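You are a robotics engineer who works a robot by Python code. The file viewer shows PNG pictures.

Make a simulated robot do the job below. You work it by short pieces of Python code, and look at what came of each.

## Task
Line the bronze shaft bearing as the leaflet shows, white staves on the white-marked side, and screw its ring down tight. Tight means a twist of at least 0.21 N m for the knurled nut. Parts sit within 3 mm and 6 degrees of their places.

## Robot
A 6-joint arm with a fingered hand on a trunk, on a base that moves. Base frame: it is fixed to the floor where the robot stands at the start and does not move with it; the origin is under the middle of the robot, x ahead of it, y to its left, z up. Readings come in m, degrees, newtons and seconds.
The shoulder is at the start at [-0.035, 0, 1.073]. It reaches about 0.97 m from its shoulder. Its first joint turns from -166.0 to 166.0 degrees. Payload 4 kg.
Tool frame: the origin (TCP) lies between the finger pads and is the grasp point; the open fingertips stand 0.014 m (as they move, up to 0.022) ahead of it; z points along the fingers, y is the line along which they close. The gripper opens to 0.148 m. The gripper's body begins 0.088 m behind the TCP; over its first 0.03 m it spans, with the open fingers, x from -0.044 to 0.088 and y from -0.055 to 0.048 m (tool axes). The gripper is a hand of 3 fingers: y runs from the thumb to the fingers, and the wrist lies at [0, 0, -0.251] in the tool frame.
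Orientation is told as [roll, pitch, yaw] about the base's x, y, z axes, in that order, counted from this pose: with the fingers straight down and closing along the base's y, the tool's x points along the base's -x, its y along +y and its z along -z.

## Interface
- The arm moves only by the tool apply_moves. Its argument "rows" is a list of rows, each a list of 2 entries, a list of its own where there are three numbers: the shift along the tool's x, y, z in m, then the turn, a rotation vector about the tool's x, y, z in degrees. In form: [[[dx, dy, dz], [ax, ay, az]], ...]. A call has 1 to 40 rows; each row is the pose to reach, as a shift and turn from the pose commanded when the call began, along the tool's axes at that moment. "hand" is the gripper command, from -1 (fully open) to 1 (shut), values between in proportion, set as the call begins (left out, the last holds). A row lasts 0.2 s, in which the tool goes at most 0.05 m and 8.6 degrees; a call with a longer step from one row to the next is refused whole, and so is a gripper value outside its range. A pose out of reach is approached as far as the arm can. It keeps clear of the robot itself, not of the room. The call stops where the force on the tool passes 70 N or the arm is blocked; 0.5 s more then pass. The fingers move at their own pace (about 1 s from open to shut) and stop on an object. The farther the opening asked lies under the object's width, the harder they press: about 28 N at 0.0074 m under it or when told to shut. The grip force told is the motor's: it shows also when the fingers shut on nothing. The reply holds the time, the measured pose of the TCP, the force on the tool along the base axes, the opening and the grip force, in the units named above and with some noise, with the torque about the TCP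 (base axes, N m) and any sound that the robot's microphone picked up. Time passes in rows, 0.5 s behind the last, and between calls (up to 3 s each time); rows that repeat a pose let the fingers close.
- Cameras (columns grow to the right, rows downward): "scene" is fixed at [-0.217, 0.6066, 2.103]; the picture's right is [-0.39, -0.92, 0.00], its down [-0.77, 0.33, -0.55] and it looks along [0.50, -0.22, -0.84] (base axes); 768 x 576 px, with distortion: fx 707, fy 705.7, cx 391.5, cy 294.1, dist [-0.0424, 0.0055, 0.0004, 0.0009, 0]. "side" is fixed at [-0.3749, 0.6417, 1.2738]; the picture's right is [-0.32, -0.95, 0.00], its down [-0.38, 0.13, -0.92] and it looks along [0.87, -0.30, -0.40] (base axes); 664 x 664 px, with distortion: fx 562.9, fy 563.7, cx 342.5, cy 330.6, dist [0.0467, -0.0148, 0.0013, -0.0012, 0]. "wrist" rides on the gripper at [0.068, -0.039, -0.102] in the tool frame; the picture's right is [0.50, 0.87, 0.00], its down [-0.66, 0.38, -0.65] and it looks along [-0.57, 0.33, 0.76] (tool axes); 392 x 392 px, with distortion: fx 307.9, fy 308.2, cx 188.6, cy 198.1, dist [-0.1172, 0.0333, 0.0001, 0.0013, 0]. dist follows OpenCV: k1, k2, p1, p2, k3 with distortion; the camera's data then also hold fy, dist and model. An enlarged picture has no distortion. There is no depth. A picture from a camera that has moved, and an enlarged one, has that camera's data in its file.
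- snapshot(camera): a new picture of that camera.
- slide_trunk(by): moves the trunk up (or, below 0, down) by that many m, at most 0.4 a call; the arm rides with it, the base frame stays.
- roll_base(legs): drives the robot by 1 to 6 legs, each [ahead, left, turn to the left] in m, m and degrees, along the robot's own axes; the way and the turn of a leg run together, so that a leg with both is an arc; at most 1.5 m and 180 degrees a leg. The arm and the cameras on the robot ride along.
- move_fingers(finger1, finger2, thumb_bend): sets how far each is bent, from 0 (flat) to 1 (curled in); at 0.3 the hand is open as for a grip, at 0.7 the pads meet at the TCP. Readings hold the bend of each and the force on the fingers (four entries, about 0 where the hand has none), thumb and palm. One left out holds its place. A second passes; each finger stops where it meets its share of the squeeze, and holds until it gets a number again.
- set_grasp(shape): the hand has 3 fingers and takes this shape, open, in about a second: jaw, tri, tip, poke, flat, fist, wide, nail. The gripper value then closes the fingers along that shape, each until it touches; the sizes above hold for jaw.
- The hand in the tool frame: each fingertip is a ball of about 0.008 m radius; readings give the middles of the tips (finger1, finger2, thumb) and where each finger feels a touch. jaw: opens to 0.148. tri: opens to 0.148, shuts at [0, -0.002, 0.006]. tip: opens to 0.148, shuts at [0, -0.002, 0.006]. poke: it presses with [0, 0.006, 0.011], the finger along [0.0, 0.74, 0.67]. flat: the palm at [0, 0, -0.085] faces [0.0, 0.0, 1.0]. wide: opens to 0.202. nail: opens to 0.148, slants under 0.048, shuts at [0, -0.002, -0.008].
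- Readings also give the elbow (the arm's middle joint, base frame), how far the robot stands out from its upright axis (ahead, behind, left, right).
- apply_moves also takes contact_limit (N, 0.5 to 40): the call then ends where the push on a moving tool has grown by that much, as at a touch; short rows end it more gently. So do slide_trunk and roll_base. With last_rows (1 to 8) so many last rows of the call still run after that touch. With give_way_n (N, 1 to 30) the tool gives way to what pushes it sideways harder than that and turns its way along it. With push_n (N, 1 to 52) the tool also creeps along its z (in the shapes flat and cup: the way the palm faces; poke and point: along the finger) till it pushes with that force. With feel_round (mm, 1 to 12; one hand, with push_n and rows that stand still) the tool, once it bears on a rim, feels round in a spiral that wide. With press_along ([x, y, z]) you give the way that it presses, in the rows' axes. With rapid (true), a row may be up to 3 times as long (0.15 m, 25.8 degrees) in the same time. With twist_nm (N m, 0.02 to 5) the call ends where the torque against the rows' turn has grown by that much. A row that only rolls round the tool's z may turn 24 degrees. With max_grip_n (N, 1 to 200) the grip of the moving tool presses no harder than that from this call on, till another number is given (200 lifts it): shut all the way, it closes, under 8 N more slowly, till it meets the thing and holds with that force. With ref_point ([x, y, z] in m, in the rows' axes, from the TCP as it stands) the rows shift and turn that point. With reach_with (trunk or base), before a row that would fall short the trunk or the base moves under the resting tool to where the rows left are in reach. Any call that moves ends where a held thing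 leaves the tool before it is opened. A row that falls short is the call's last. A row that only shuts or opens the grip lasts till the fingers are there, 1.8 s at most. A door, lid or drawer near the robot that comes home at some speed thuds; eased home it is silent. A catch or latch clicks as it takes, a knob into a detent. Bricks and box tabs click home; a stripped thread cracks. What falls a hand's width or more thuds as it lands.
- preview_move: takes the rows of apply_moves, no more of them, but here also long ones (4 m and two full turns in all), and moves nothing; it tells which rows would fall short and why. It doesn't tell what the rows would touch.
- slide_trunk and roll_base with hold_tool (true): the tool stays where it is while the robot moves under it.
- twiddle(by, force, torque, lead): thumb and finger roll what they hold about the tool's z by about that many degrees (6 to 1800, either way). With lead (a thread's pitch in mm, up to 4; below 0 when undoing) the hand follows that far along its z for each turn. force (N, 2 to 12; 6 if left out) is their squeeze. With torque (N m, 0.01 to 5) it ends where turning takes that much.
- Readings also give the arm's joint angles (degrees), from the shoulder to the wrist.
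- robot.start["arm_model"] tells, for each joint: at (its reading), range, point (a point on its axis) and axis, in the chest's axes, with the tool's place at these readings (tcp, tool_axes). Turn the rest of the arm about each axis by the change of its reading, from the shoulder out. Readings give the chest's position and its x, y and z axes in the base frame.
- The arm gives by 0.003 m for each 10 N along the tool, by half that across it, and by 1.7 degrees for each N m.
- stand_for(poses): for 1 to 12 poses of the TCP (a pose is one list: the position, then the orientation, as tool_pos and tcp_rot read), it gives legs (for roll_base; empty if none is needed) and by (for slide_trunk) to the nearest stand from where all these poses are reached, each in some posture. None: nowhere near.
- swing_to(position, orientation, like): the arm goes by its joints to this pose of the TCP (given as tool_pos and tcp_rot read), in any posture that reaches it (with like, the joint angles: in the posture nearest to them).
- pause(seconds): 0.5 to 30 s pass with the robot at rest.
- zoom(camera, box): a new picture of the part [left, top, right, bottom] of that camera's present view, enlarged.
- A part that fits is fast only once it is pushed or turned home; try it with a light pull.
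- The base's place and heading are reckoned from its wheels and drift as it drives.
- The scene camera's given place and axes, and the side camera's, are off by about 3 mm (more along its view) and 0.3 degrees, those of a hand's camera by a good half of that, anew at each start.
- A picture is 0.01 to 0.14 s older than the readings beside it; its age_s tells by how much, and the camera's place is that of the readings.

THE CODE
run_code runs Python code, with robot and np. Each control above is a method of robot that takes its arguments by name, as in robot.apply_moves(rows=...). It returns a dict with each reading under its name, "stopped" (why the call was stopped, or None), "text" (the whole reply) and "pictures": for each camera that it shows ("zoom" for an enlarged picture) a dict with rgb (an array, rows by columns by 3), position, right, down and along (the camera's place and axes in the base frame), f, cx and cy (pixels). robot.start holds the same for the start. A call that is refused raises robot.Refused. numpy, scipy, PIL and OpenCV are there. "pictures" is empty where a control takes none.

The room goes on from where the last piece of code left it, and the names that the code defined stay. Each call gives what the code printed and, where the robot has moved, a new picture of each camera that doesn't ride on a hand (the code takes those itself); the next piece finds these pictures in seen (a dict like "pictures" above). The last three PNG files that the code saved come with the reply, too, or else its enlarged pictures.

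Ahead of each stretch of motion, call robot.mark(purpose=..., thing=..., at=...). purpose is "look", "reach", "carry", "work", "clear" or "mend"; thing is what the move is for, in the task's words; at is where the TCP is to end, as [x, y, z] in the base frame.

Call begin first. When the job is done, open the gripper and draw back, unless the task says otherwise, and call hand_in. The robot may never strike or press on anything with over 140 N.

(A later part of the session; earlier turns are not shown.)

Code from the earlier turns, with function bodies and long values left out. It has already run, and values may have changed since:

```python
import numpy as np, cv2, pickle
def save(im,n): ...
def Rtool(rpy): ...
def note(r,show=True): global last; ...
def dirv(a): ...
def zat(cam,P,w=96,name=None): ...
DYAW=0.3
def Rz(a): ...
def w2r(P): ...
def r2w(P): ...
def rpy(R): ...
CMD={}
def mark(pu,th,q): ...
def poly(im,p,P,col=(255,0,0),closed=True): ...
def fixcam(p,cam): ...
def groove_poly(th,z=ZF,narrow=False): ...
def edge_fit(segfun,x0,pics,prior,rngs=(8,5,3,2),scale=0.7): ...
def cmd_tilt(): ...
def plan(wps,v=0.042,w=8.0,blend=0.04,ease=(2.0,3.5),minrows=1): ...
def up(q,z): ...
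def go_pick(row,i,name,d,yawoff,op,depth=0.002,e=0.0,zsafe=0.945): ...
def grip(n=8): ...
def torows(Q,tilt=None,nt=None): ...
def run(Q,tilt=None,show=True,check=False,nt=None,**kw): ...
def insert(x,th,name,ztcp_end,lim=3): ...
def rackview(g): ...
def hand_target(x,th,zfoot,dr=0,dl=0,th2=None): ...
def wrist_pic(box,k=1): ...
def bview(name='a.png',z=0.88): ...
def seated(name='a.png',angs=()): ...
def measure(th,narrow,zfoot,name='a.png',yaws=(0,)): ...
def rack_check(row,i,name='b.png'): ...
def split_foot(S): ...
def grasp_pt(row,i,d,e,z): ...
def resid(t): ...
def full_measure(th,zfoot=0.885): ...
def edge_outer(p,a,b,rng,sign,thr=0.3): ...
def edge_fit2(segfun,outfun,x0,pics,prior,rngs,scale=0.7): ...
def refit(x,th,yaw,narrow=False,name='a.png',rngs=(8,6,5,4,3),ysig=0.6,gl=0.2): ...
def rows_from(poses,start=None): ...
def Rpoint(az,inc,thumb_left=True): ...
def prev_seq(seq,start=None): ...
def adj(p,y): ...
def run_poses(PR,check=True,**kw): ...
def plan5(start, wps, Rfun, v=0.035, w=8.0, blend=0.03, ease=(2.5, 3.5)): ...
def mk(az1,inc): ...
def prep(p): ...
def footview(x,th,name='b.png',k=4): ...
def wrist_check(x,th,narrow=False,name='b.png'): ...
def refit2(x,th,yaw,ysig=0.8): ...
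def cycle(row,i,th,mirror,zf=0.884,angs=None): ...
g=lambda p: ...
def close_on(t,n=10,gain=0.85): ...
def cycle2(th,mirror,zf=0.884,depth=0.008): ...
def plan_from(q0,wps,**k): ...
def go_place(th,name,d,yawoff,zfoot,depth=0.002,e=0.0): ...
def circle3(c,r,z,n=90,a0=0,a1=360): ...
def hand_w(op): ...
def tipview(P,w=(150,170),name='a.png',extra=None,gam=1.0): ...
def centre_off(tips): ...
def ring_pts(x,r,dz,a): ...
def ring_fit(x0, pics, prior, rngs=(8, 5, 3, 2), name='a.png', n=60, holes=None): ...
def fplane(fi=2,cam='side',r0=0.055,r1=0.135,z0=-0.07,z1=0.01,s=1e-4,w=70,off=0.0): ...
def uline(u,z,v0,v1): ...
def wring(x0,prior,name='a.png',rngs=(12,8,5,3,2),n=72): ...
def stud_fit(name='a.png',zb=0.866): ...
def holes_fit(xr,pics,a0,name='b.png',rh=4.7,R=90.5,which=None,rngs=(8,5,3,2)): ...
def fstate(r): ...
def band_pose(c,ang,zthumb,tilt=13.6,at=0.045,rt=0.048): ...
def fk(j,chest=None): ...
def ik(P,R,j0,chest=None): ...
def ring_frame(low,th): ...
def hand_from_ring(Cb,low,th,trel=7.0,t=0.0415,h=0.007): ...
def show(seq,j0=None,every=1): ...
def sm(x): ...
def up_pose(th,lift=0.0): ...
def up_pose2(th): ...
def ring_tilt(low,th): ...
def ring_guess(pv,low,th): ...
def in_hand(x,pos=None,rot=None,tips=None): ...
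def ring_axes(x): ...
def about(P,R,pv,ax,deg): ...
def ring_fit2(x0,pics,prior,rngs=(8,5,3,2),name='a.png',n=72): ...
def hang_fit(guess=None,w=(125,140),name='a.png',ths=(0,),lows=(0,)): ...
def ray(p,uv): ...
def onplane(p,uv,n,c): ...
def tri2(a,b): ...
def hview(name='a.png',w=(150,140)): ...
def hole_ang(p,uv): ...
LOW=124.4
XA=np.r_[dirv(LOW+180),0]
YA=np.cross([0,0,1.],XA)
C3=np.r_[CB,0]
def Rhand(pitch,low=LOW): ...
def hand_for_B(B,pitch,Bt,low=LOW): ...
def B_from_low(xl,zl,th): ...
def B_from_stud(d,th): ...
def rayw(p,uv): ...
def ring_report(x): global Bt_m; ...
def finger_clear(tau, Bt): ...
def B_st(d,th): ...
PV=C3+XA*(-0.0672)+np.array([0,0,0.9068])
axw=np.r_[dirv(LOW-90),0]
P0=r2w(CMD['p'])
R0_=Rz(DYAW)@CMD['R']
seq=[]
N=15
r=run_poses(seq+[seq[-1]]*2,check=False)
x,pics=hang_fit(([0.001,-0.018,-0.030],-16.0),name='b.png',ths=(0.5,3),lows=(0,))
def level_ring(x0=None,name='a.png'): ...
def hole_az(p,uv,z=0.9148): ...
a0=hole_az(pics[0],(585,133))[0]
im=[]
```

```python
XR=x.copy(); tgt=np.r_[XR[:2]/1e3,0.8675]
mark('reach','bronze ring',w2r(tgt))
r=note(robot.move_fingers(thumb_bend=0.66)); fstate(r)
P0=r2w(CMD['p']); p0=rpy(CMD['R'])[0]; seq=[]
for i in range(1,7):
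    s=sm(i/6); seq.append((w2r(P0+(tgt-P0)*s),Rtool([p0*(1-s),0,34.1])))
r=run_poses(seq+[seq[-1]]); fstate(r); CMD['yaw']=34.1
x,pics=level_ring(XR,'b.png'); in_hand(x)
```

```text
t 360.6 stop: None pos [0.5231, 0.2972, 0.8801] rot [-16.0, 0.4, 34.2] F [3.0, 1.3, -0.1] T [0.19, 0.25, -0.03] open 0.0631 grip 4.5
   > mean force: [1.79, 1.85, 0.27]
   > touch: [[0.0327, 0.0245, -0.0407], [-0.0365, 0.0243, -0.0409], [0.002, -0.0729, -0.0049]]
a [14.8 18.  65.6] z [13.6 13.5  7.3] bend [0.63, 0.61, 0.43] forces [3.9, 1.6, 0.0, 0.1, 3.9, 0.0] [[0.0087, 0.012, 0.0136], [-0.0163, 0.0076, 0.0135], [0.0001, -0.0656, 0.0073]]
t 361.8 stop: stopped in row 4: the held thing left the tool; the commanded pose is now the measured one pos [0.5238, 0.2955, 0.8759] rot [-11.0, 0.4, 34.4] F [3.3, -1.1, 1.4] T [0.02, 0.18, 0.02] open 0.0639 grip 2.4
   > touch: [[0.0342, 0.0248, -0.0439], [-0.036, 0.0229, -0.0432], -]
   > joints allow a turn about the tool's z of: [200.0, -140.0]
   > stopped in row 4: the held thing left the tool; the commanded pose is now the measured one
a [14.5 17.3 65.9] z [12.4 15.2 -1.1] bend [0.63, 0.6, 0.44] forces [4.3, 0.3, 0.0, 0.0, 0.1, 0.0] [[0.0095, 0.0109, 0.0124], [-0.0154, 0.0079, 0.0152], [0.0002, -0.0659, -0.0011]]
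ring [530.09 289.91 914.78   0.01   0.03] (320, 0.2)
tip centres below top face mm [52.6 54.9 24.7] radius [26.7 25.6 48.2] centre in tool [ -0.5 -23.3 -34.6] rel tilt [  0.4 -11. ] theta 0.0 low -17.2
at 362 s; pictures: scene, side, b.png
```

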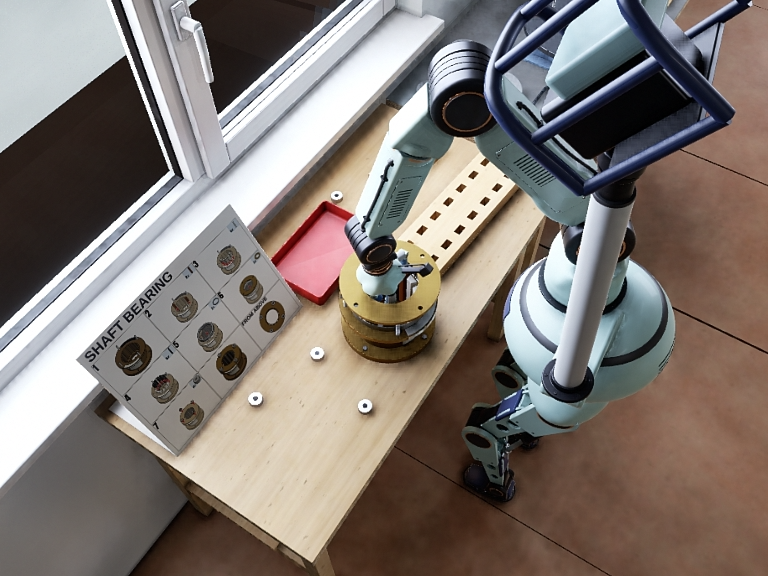

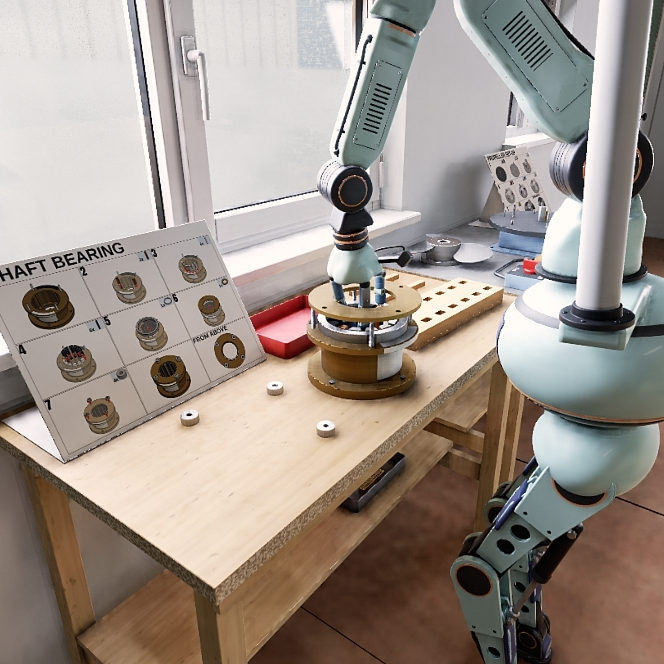

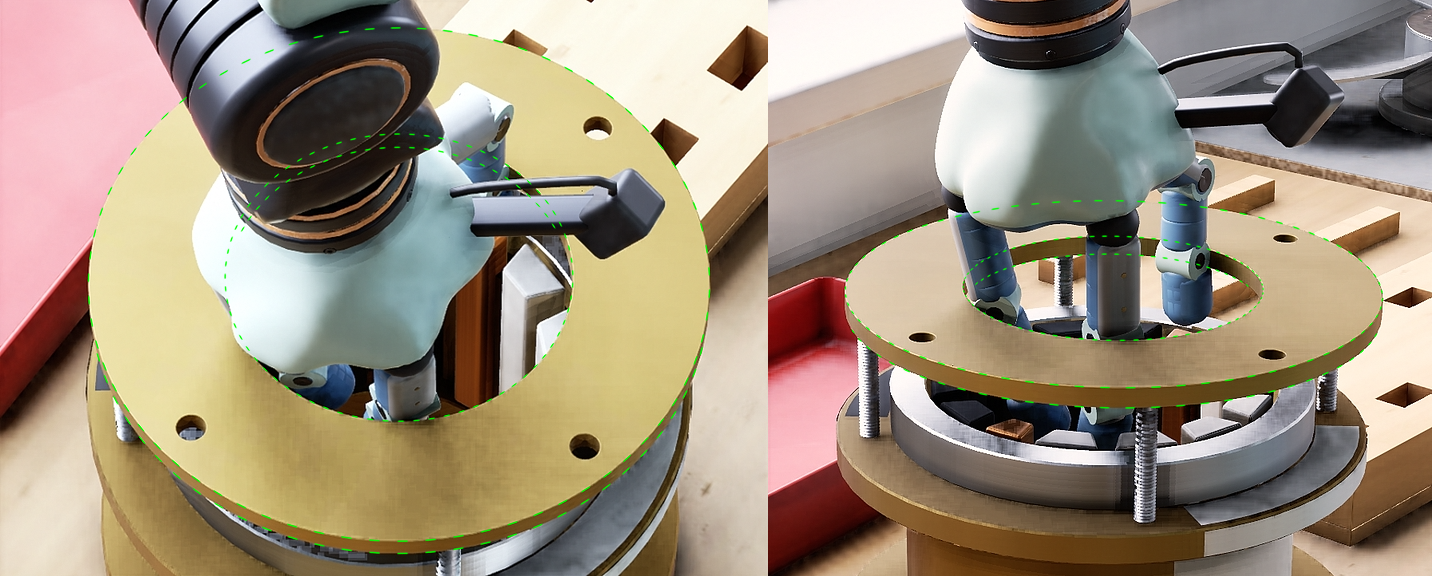

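```python
mark('mend','bronze ring',CMD['p'])
r=note(robot.move_fingers(thumb_bend=0.66)); fstate(r)
x,pics=level_ring(x,'b.png'); in_hand(x)
```

```text
t 363.0 stop: None pos [0.5238, 0.2945, 0.8819] rot [-12.9, 0.1, 34.4] F [4.7, -2.4, 17.9] T [-0.9, -0.59, 0.06] open 0.0548 grip 9.9
   > mean force: [4.59, -1.43, 9.79]
   > touch: [[0.0327, 0.0266, -0.0393], -, [-0.0014, -0.0611, 0.0179]]
a [16.  17.3 56.8] z [13.8 15.2 10.8] bend [0.62, 0.6, 0.37] forces [2.7, 0.0, 0.0, 0.0, 17.8, 0.0] [[0.0097, 0.0127, 0.0138], [-0.0154, 0.0079, 0.0152], [-0.0002, -0.0568, 0.0108]]
ring [530.26 289.87 914.63   0.02   0.04] (331, 0.21)
tip centres below top face mm [48.5 48.8 30.1] radius [27.3 24.3 42.2] centre in tool [ -1.4 -22.4 -27.9] rel tilt [  0.1 -12.9] theta 0.0 low -28.2
at 363 s; pictures: scene, side, b.png
```

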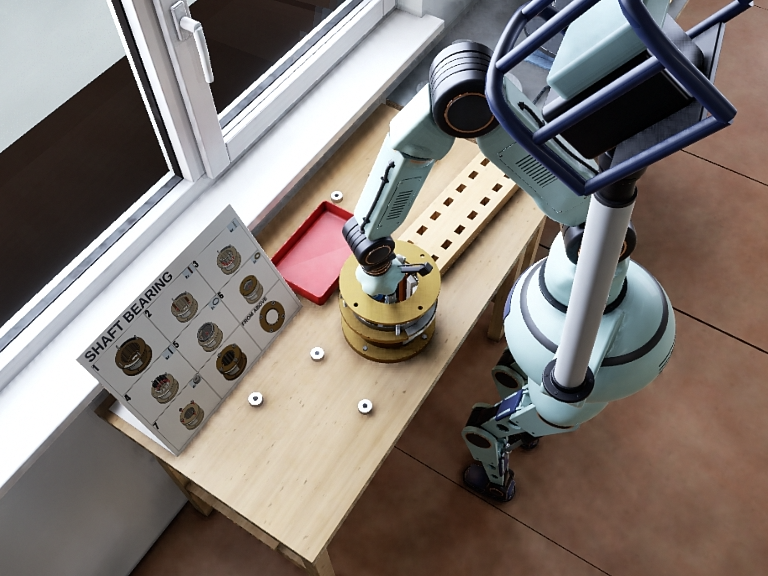

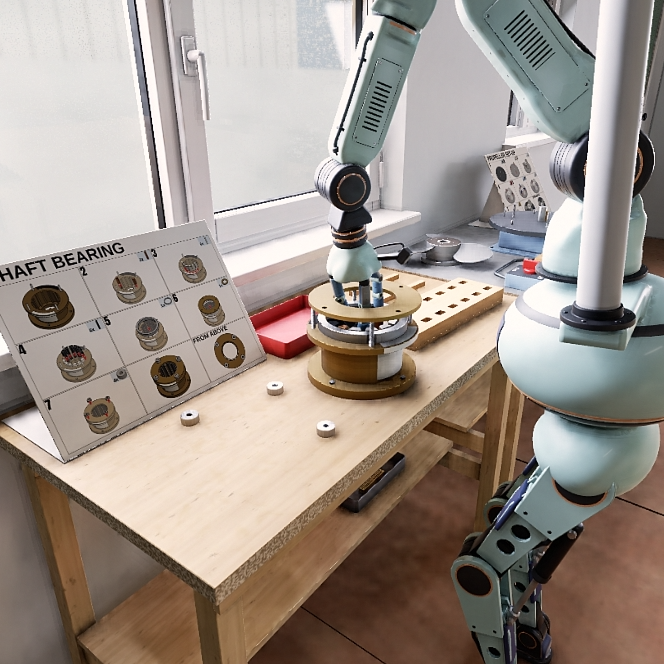

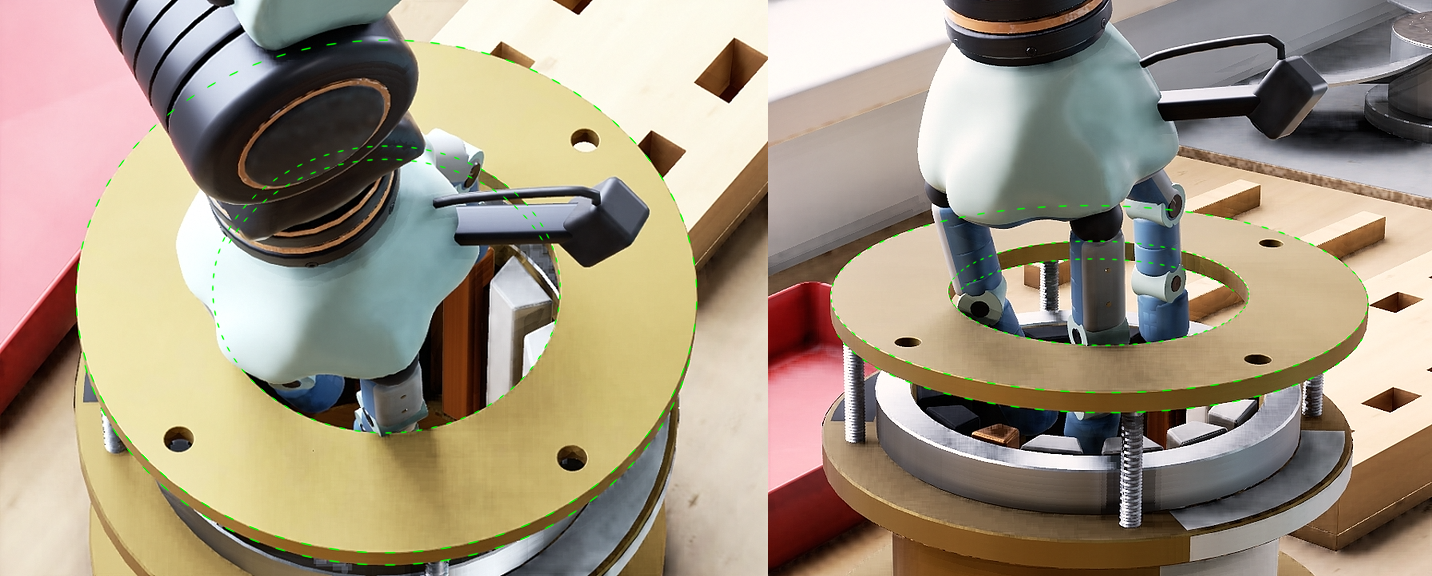

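```python
print(CMD['p'],rpy(CMD['R']))
P0=CMD['p'].copy(); p0=rpy(CMD['R']); seq=[(P0+np.array([0,0,0.011*s]),Rtool([p0[0]-1.5*s,p0[1]*(1-s),p0[2]])) for s in (0.3,0.7,1,1,1)]
mark('mend','bronze ring',seq[-1][0])
r=run_poses(seq); fstate(r)
if -r['fingertips'][2][1]>0.025 and r['finger forces'][4]<1:
    r=note(robot.move_fingers(thumb_bend=0.66)); fstate(r)
x,pics=level_ring(x,'b.png'); in_hand(x)
```

```text
[0.5236 0.2956 0.8761] [-11.3054   0.1822  34.3509]
t 364.1 stop: None pos [0.5233, 0.2955, 0.8876] rot [-12.9, -0.1, 34.4] F [0.5, 0.8, -0.3] T [-0.01, 0.01, 0.01] open 0.0388 grip 0.0
   > mean force: [0.01, -0.24, -0.28]
   > joints allow a turn about the tool's z of: [200.0, -140.0]
a [17.4 17.3 39.1] z [14.1 15.2 12.2] bend [0.61, 0.6, 0.33] forces [0.0, 0.0, 0.1, 0.0, 0.0, 0.1] [[0.0113, 0.0132, 0.0141], [-0.0154, 0.0079, 0.0152], [-0.0006, -0.0391, 0.0122]]
t 365.3 stop: None pos [0.5233, 0.2956, 0.8876] rot [-12.9, -0.1, 34.4] F [1.1, 0.4, -0.3] T [-0.01, 0.01, 0.01] open 0.0147 grip 0.0
   > mean force: [0.13, 0.01, -0.07]
a [17.4 17.3 12.5] z [14.1 15.2  4.2] bend [0.61, 0.6, 0.66] forces [0.1, 0.1, 0.0, 0.1, 0.1, 0.1] [[0.0113, 0.0132, 0.0141], [-0.0154, 0.0079, 0.0152], [-0.0001, -0.0125, 0.0042]]
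ring [530.32 289.91 914.66   0.04   0.03] (342, 0.2)
tip centres below top face mm [43.3 43.1 27.9] radius [29.3 25.4  3.9] centre in tool [ -1.4 -22.3 -22.1] rel tilt [ -0.1 -12.9] theta 0.0 low -52.0
at 365 s; pictures: scene, side, b.png
```

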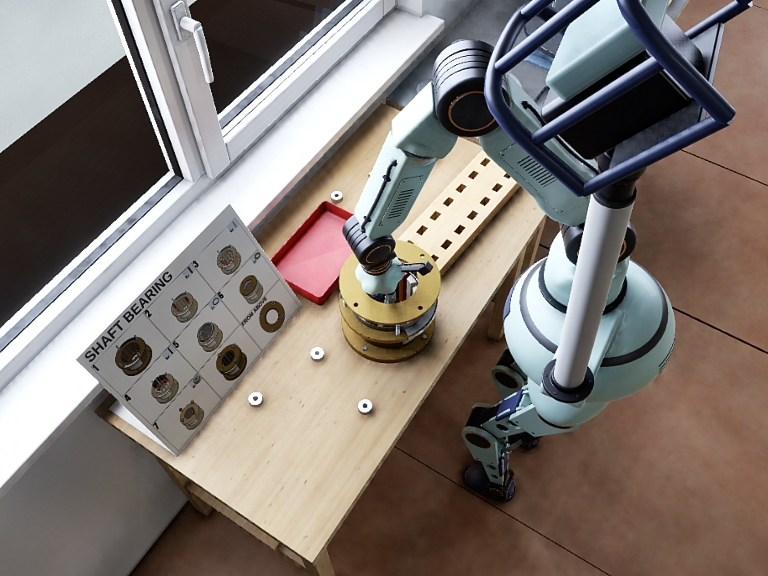

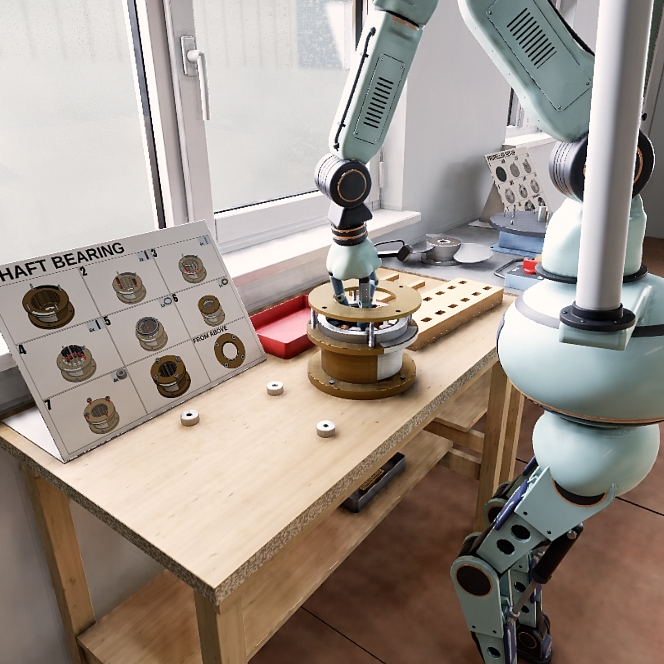

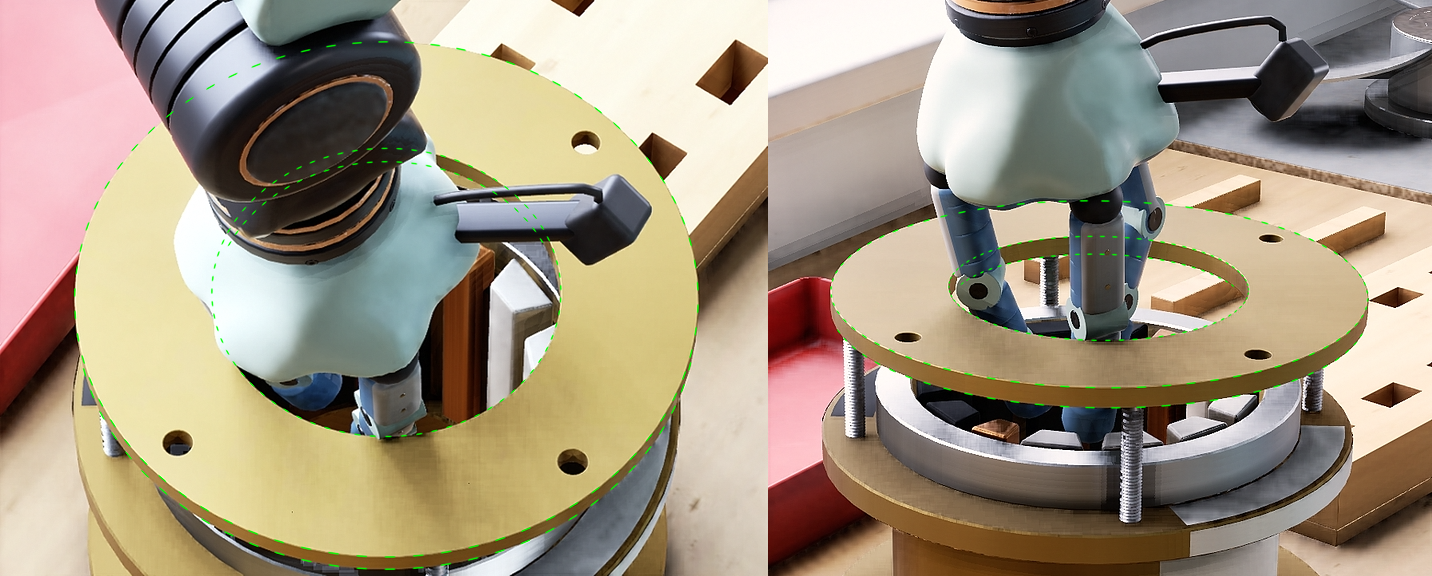

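```python
Ph=r2w(CMD['p']);Rh=Rz(DYAW)@CMD['R']
print('thumb PIP',[np.round(onplane(pics[1],(1156-768,217+44),np.array([1.,0,0]),c)*1e3,1) for c in (0.009,0.011)])
CS=np.array([0.5238,0.2966]); tgt=np.r_[CS,0.8680]
P0=r2w(CMD['p']); p0=rpy(CMD['R'])[0]; seq=[]
for i in range(1,7):
    s=sm(i/6); seq.append((w2r(P0+(tgt-P0)*np.array([s,s,s*s])),Rtool([p0*(1-s),0,34.1])))
mark('reach','bronze ring',seq[-1][0])
r=run_poses(seq+[seq[-1]]); fstate(r); CMD['yaw']=34.1
if not r['stopped'] and max(r['finger forces'])<1:
    r=note(robot.move_fingers(finger1=0.665,finger2=0.665)); fstate(r)
x,pics=level_ring(x,'b.png'); in_hand(x)
```

```text
thumb PIP [array([  9. , -51.2, -39.8]), array([ 11. , -48.5, -41.7])]
t 366.8 stop: None pos [0.5275, 0.2883, 0.8667] rot [0.0, -0.2, 34.1] F [0.2, 0.4, 0.5] T [0.0, 0.0, 0.0] open 0.0164 grip 0.1
   > joints allow a turn about the tool's z of: [230.0, -110.0]
a [17.4 17.3 14.6] z [14.1 15.2  5.8] bend [0.61, 0.6, 0.66] forces [0.0, 0.1, 0.1, 0.0, 0.1, 0.0] [[0.0113, 0.0132, 0.0141], [-0.0154, 0.0079, 0.0152], [0.0001, -0.0146, 0.0058]]
t 368.1 stop: None pos [0.5288, 0.2884, 0.868] rot [0.2, -0.1, 33.9] F [4.6, -3.7, 0.3] T [0.13, 0.12, -0.01] open 0.0239 grip 4.6
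   > mean force: [1.53, -0.8, -0.32]
   > touch: [[0.0474, 0.0301, -0.0403], [-0.0463, 0.0298, -0.0393], -]
a [29.8 25.  13.7] z [13.1 11.   4.1] bend [0.56, 0.59, 0.67] forces [5.6, 3.7, 0.1, 0.1, 0.0, 0.0] [[0.0255, 0.0155, 0.0131], [-0.0217, 0.0125, 0.011], [-0.0008, -0.0137, 0.0041]]
ring [527.37 291.61 914.7    0.02   0.04] (341, 0.19)
tip centres below top face mm [59.3 57.1 50.3] radius [32.1 28.1  9.1] centre in tool [  0.5  -4.5 -46.2] rel tilt [-0.1  0.2] theta 0.0 low -30.6
at 368 s; pictures: scene, side, b.png
```

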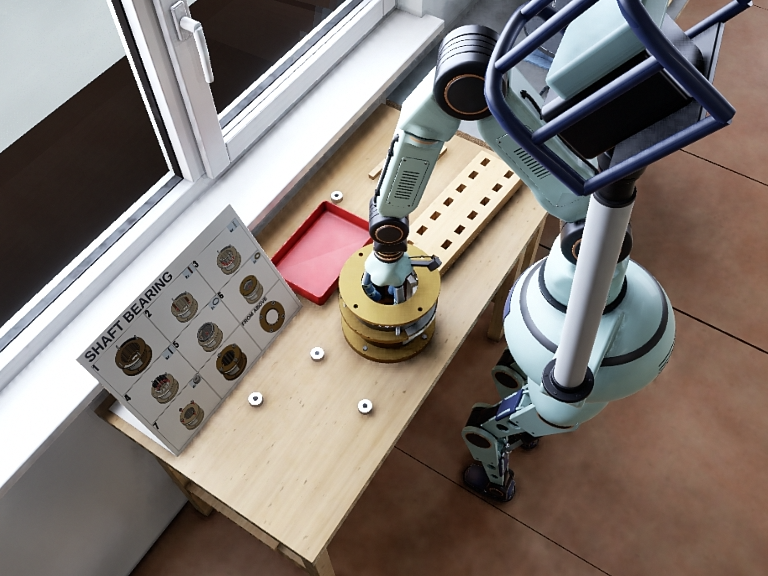

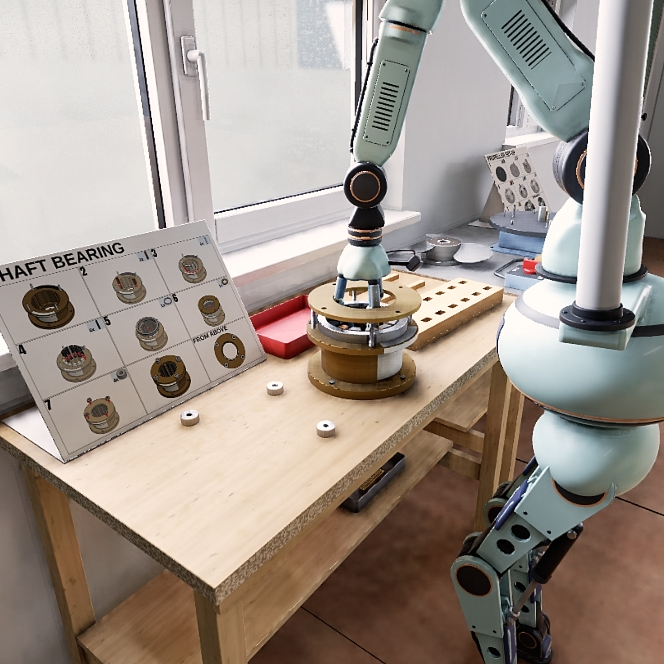

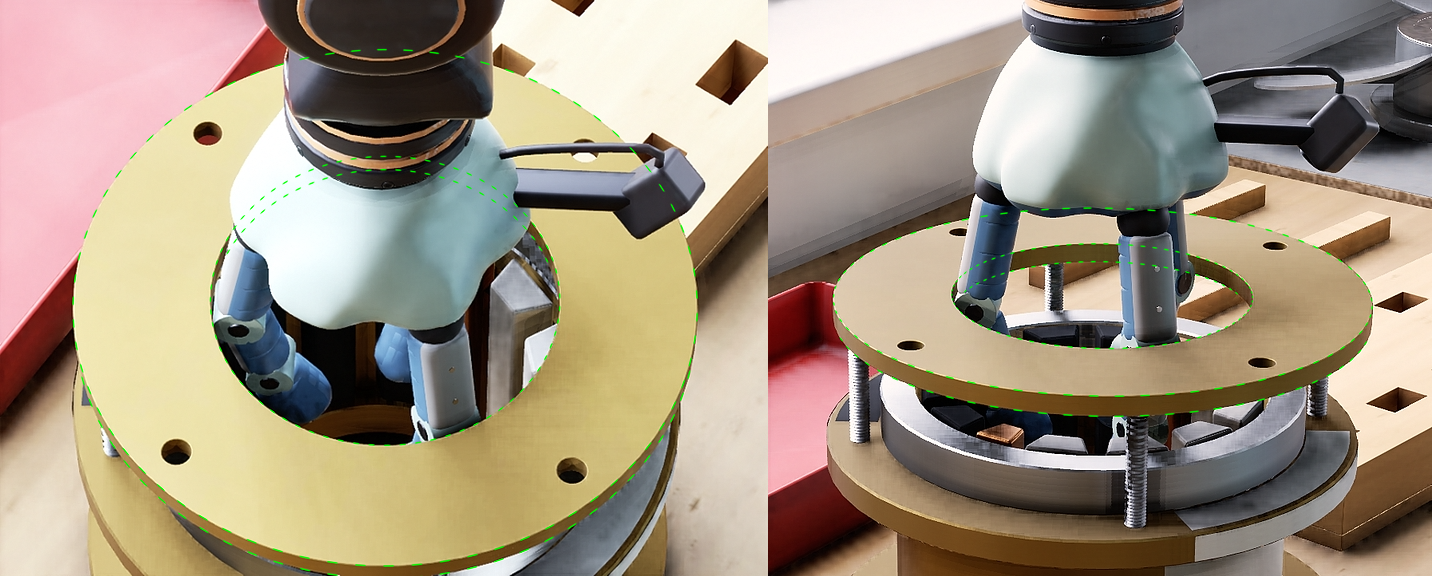

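```python
tgt=np.r_[CS+np.array([0.0015,-0.0021]),0.8685]; q=(w2r(tgt),CMD['R'].copy())
mark('reach','bronze ring',q[0])
r=run_poses([q,q]); fstate(r)
r=note(robot.move_fingers(finger1=0.69,finger2=0.69,thumb_bend=0.69)); fstate(r)
x,pics=level_ring(x,'b.png'); in_hand(x)
```

```text
t 369.1 stop: None pos [0.5288, 0.2871, 0.8681] rot [-0.1, -0.1, 34.1] F [0.4, -0.1, -0.3] T [-0.01, -0.02, 0.02] open 0.025 grip 4.7
   > touch: [[0.0529, 0.0283, -0.0403], [-0.0508, 0.0279, -0.0402], -]
   > joints allow a turn about the tool's z of: [230.0, -110.0]
a [29.4 20.5 15.7] z [9.6 7.7 5.9] bend [0.57, 0.63, 0.67] forces [5.1, 4.8, 0.0, 0.0, 0.0, 0.0] [[0.0249, 0.0157, 0.0096], [-0.0166, 0.0121, 0.0077], [0.0, -0.0157, 0.0059]]
t 370.2 stop: None pos [0.5294, 0.2864, 0.8683] rot [0.0, -0.1, 34.1] F [0.0, 0.0, -0.1] T [-0.02, 0.03, 0.04] open 0.0048 grip 0.1
   > mean force: [0.01, -0.24, -0.11]
a [11.8 10.  10.1] z [6.7 6.  5.8] bend [0.67, 0.69, 0.69] forces [0.0, 0.0, 0.0, 0.0, 0.1, 0.0] [[0.0101, 0.0061, 0.0067], [-0.009, 0.0044, 0.006], [0.0004, -0.0101, 0.0058]]
ring [524.6  293.65 914.67   0.02   0.04] (338, 0.22)
tip centres below top face mm [52.6 51.9 51.7] radius [10.6 10.8 10.7] centre in tool [  1.    0.5 -45.9] rel tilt [-0.1 -0. ] theta 0.0 low -24.0
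at 370 s; pictures: scene, side, b.png
```

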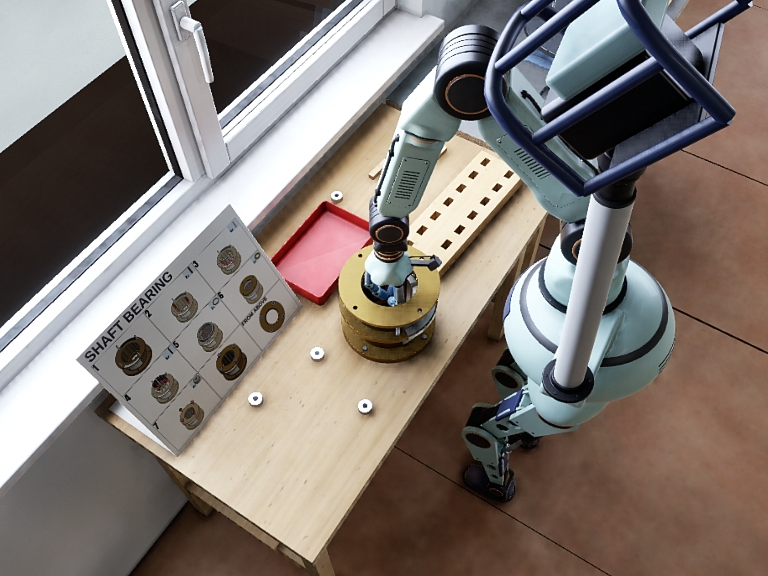

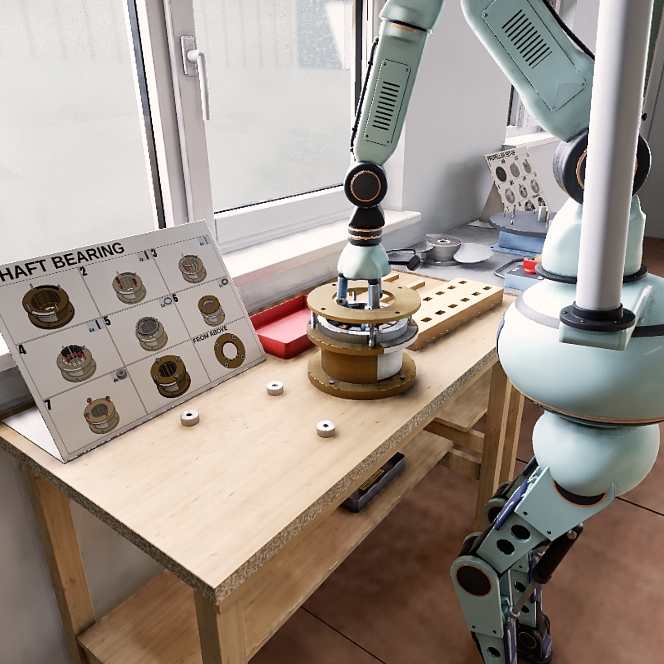

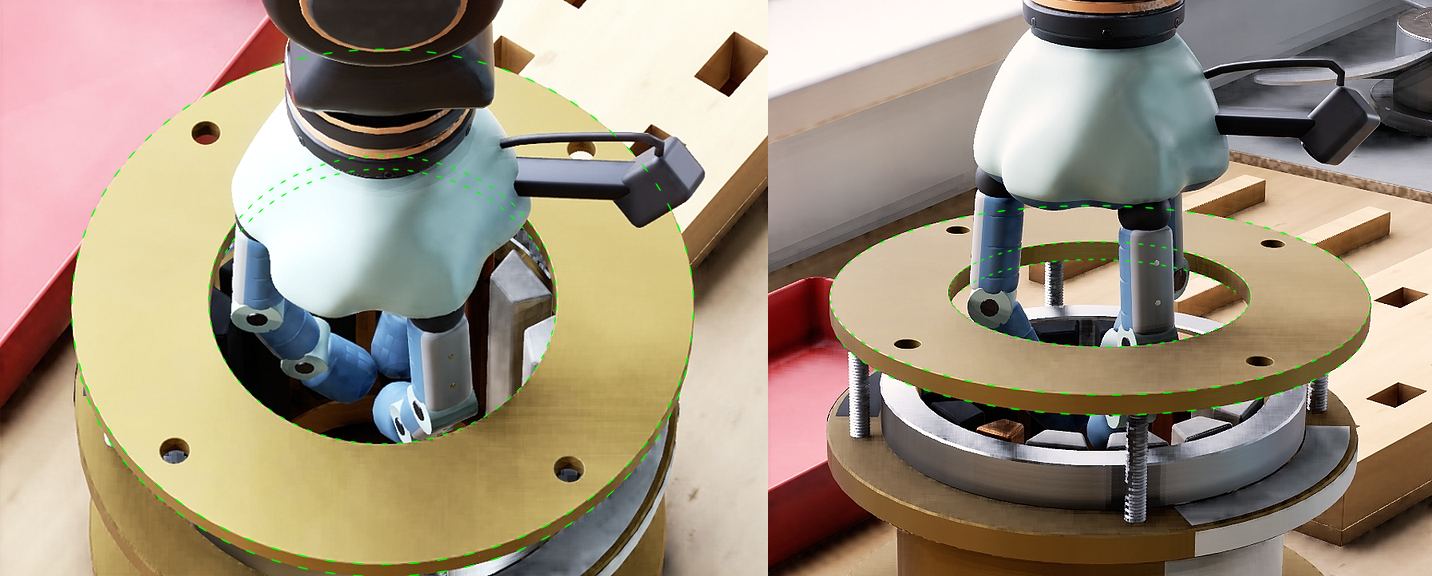

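```python
Ph=r2w(CMD['p']);Rh=Rz(DYAW)@CMD['R']
X,e_=tri2(ray(pics[0],(258,320)),ray(pics[1],(989-768,305+44))); e2=np.array([-0.866,0.5,0]); print('f2 PIP r %.1f z %.1f'%(X@e2*1e3,X[2]*1e3),e_)
X,e_=tri2(ray(pics[0],(304,367)),ray(pics[1],(989-768,305+44))) 
mark('reach','bronze ring',CMD['p'])
r=note(robot.move_fingers(finger1=0.615,finger2=0.615,thumb_bend=0.615)); fstate(r)
x,pics=level_ring(x,'b.png'); in_hand(x)
y=holes_fit(x,pics,-71.4,name='a.png',which=[[1,2,3],[0,2,3]])
```

```text
f2 PIP r 40.2 z -41.8 0.0005917335075460448
t 371.3 stop: None pos [0.5268, 0.2884, 0.8684] rot [0.4, -0.1, 34.0] F [-3.5, 3.2, -0.5] T [0.21, 0.23, 0.02] open 0.016 grip 47.8
   > mean force: [-1.94, 2.2, 0.06]
   > touch: [[0.0483, 0.0307, -0.0401], [-0.0479, 0.0286, -0.0392], [-0.0025, -0.0605, -0.0407]]
a [19.2 13.  18.3] z [5.4 3.  3.8] bend [0.65, 0.69, 0.63] forces [25.4, 24.4, 0.1, 0.1, 45.5, 0.0] [[0.0173, 0.0083, 0.0054], [-0.0124, 0.004, 0.003], [0.0002, -0.0183, 0.0038]]
ring [525.93 291.81 914.74   0.     0.03] (347, 0.2)
tip centres below top face mm [51.2 48.8 49.8] radius [21.7 15.2 13.4] centre in tool [ -0.1  -4.5 -45.9] rel tilt [-0.1  0.4] theta 0.0 low -2.2
holes ang,R,r,dx,dy [-71.43  90.57   4.92  -0.     0.03] (70, 0.13)
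at 371 s; pictures: scene, side, b.png, a.png
```

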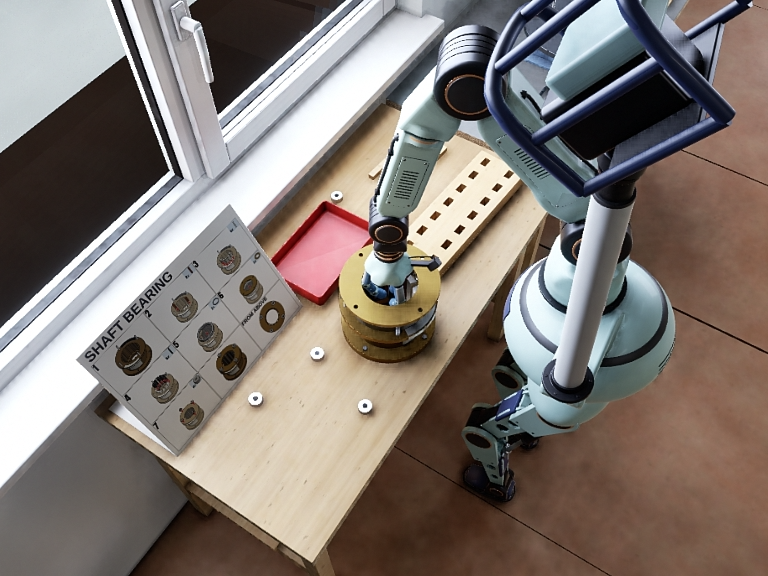

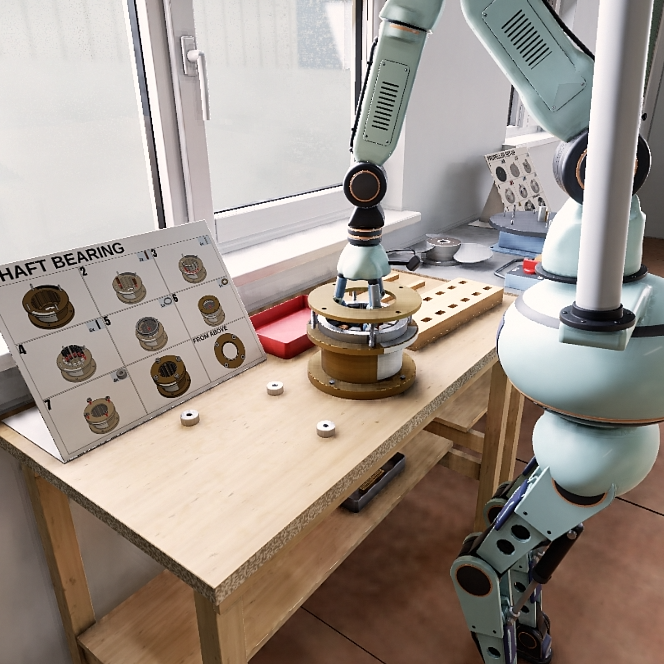

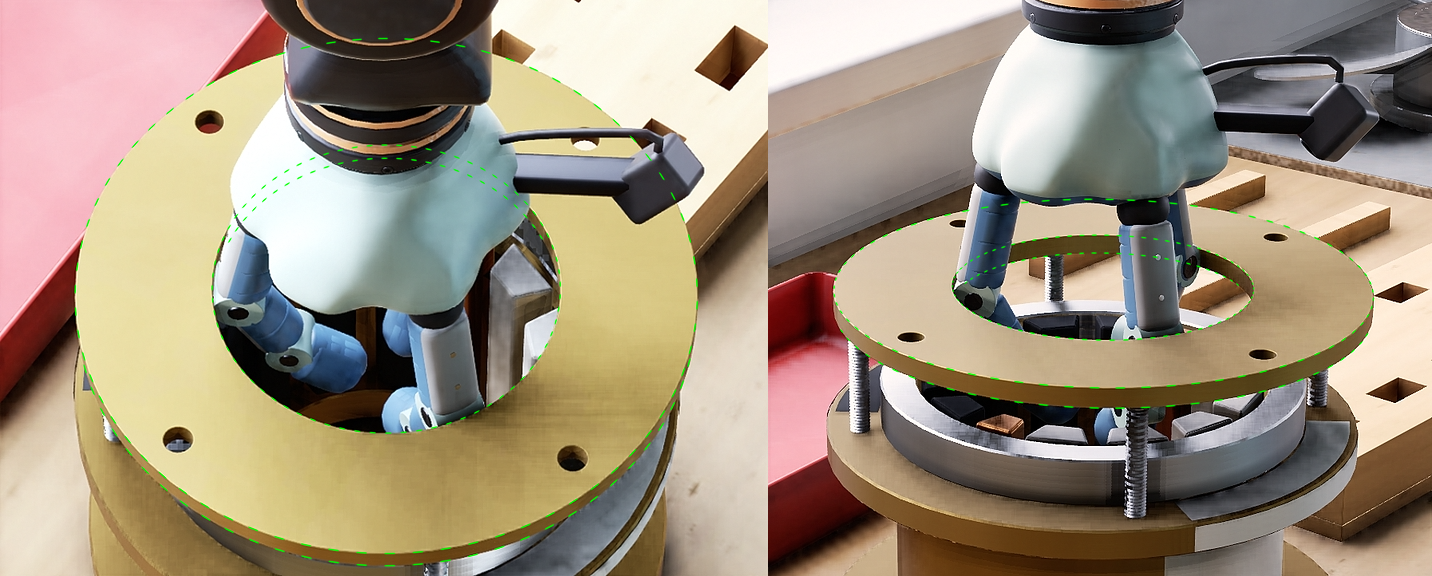

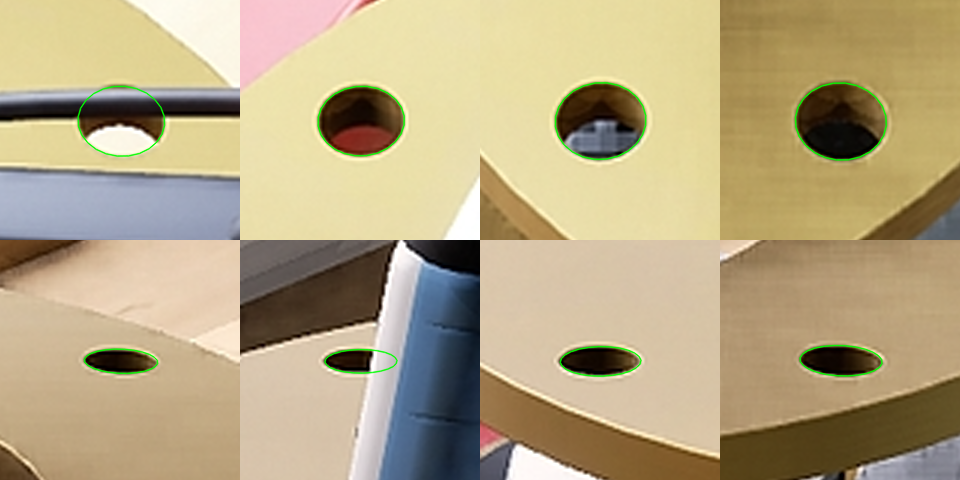

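```python
def shift_ring(xr,a_now,dz,N=1,lift_first=False,CS=CS,a_goal=-100.6):
    P0=r2w(CMD['p']); Rw=Rz(DYAW)@CMD['R']; c=np.r_[xr[:2]/1e3,P0[2]]; da=a_goal-a_now; out=[]
    for i in range(1,N+1):
        s=i/N; u=sm((s-0.2)/0.8) if lift_first else sm(s); v=sm(s/0.3) if lift_first else sm(s)
        P=c+Rz(da*u)@(P0-c)+np.r_[(CS-c[:2])*u,dz*v]; out.append((w2r(P),Rz(-DYAW)@Rz(da*u)@Rw))
    return out
seq=shift_ring(x,y[0],0.0065,N=10,lift_first=True)
mark('carry','bronze ring',seq[-1][0])
r=run_poses(seq+[seq[-1]]*2); fstate(r); CMD['yaw']=rpy(CMD['R'])[2]
x,pics=level_ring(np.r_[CS*1e3,916.5,0,0,103.2,57.85,7.8],'b.png'); in_hand(x)
y=holes_fit(x,pics,-100.6,name='a.png')
```

```text
t 374.6 stop: None pos [0.5275, 0.2913, 0.8755] rot [0.2, 0.1, 5.1] F [-0.9, 0.9, -15.3] T [0.01, 0.01, 0.01] open 0.0181 grip 44.6
   > mean force: [-0.02, -0.09, -15.39]
   > touch: [[0.0489, 0.0297, -0.0394], [-0.0484, 0.0291, -0.0384], [-0.0017, -0.061, -0.0413]]
   > joints allow a turn about the tool's z of: [200.0, -140.0]
a [17.8 13.2 21.1] z [5.8 4.2 5.9] bend [0.65, 0.68, 0.63] forces [25.2, 23.1, 0.1, 0.0, 41.2, 0.0] [[0.0159, 0.0081, 0.0058], [-0.012, 0.0055, 0.0042], [0.0004, -0.0211, 0.0059]]
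ring [525.22 295.04 920.37  -0.67   0.31] (339, 0.24)
tip centres below top face mm [50.1 48.4 50.5] radius [20.7 15.  16.8] centre in tool [ -0.9  -3.6 -44.4] rel tilt [-0.3  0.8] theta 0.7 low 65.0
holes ang,R,r,dx,dy [-100.8    90.52    4.9    -0.      0.08] (79, 0.17)
at 375 s; pictures: scene, side, b.png, a.png
```

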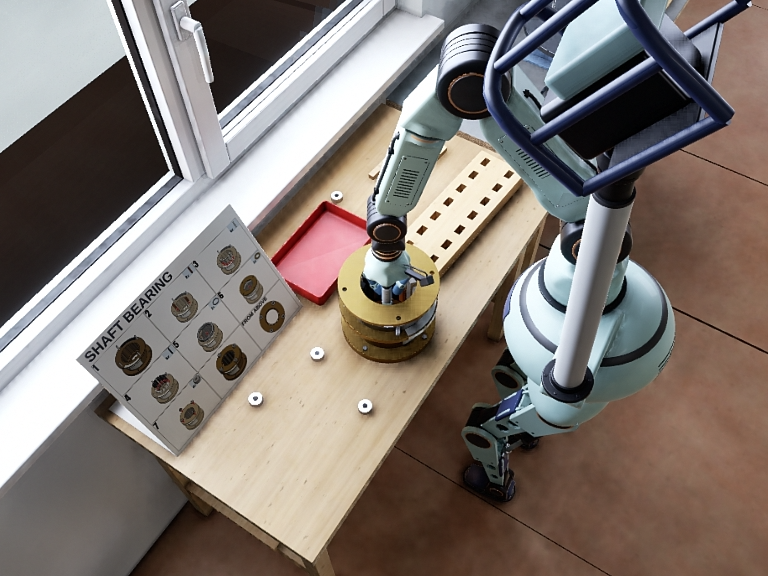

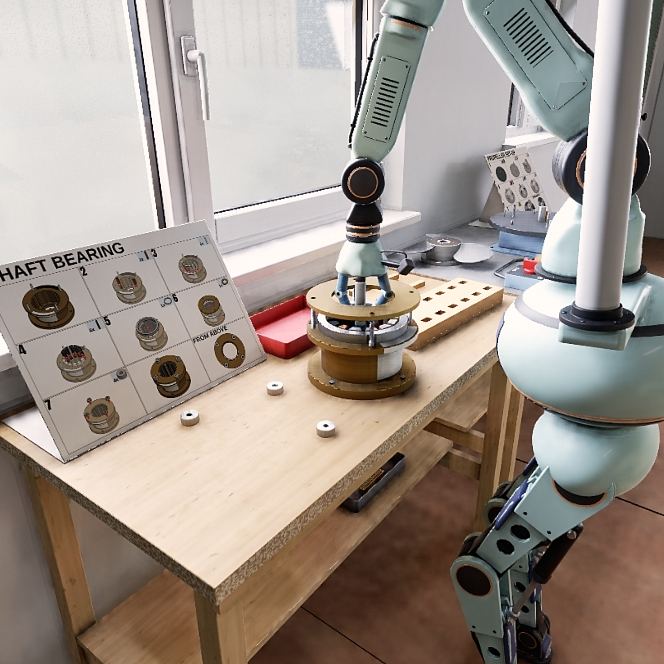

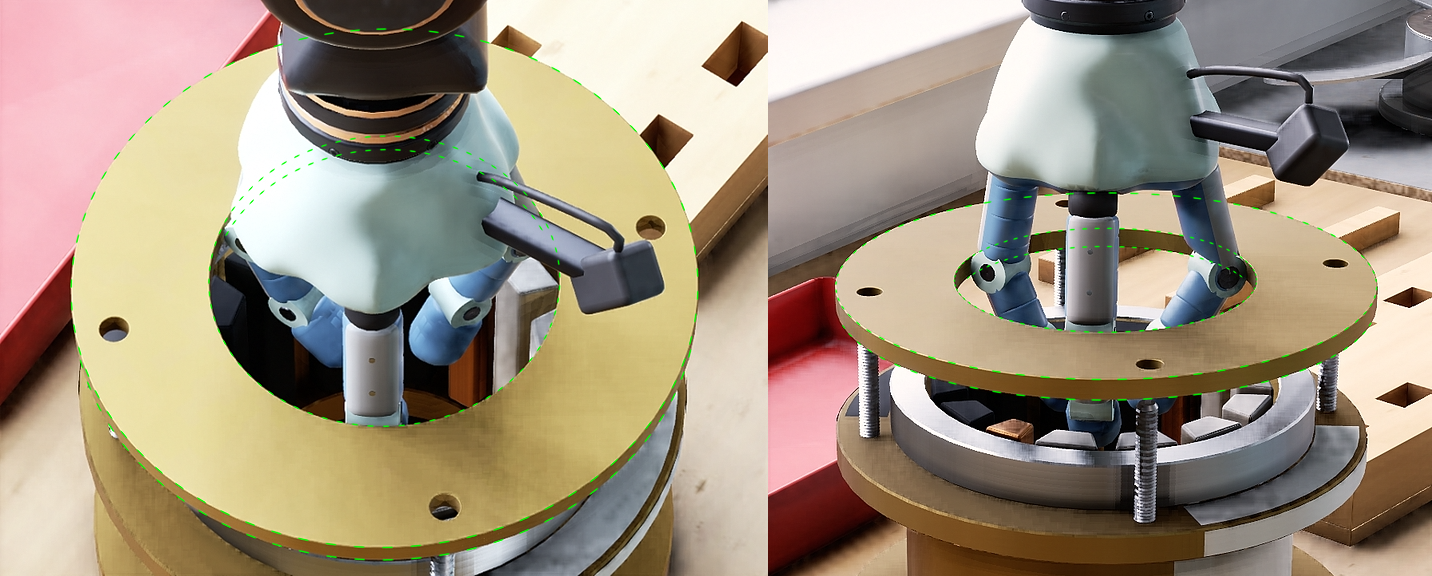

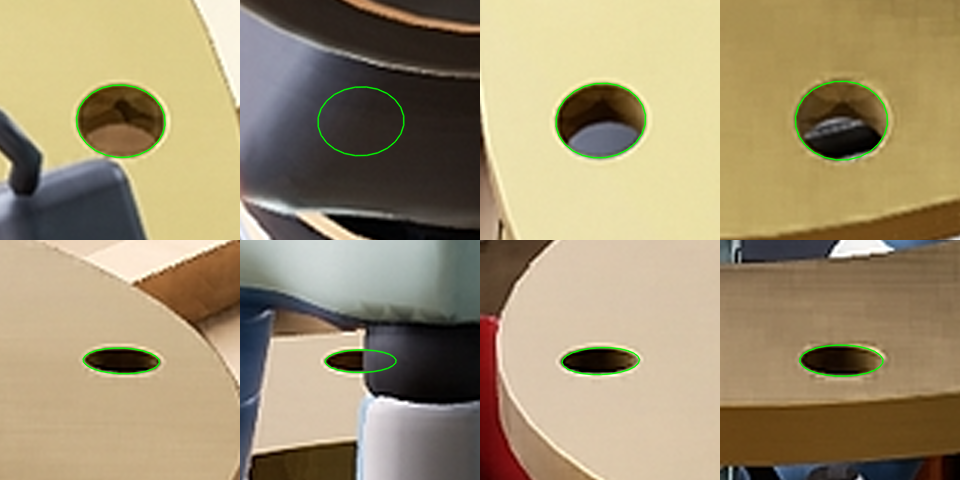

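```python
CS=np.array([0.5235,0.2966])
seq=shift_ring(x,y[0],-0.002,N=3,CS=CS); P,R=seq[-1]
seq+=[(P+np.array([0,0,-d]),R) for d in (0.002,0.004,0.006,0.008,0.010,0.012,0.014,0.016)]
mark('carry','bronze ring',seq[-1][0])
r=run_poses(seq,contact_limit=5); fstate(r); print(CMD['p'])
x,pics=level_ring(np.r_[CS*1e3,920.4+(r['tool_pos'][2]-0.8750)*1e3,0,0,103.2,57.85,7.8],'b.png'); in_hand(x)
```

```text
t 377.1 stop: None pos [0.5253, 0.2923, 0.8566] rot [0.2, 0.1, 5.2] F [-0.1, 0.1, -15.8] T [0.04, -0.01, 0.0] open 0.0181 grip 45.0
   > touch: [[0.0478, 0.0305, -0.0394], [-0.0483, 0.0294, -0.0391], [-0.0014, -0.0609, -0.0419]]
   > joints allow a turn about the tool's z of: [200.0, -150.0]
a [17.8 13.2 21.1] z [5.7 4.2 5.9] bend [0.65, 0.68, 0.63] forces [25.2, 23.2, 0.0, 0.1, 41.1, 0.0] [[0.0156, 0.0086, 0.0057], [-0.012, 0.0055, 0.0042], [0.0004, -0.0211, 0.0059]]
[0.5265 0.2934 0.8565]
ring [523.54 296.49 902.61  -0.67   0.31] (350, 0.2)
tip centres below top face mm [51.1 49.5 51.7] radius [21.  14.3 17.2] centre in tool [ -1.5  -3.2 -45.5] rel tilt [-0.3  0.8] theta 0.7 low 65.1
at 377 s; pictures: scene, side, b.png
```

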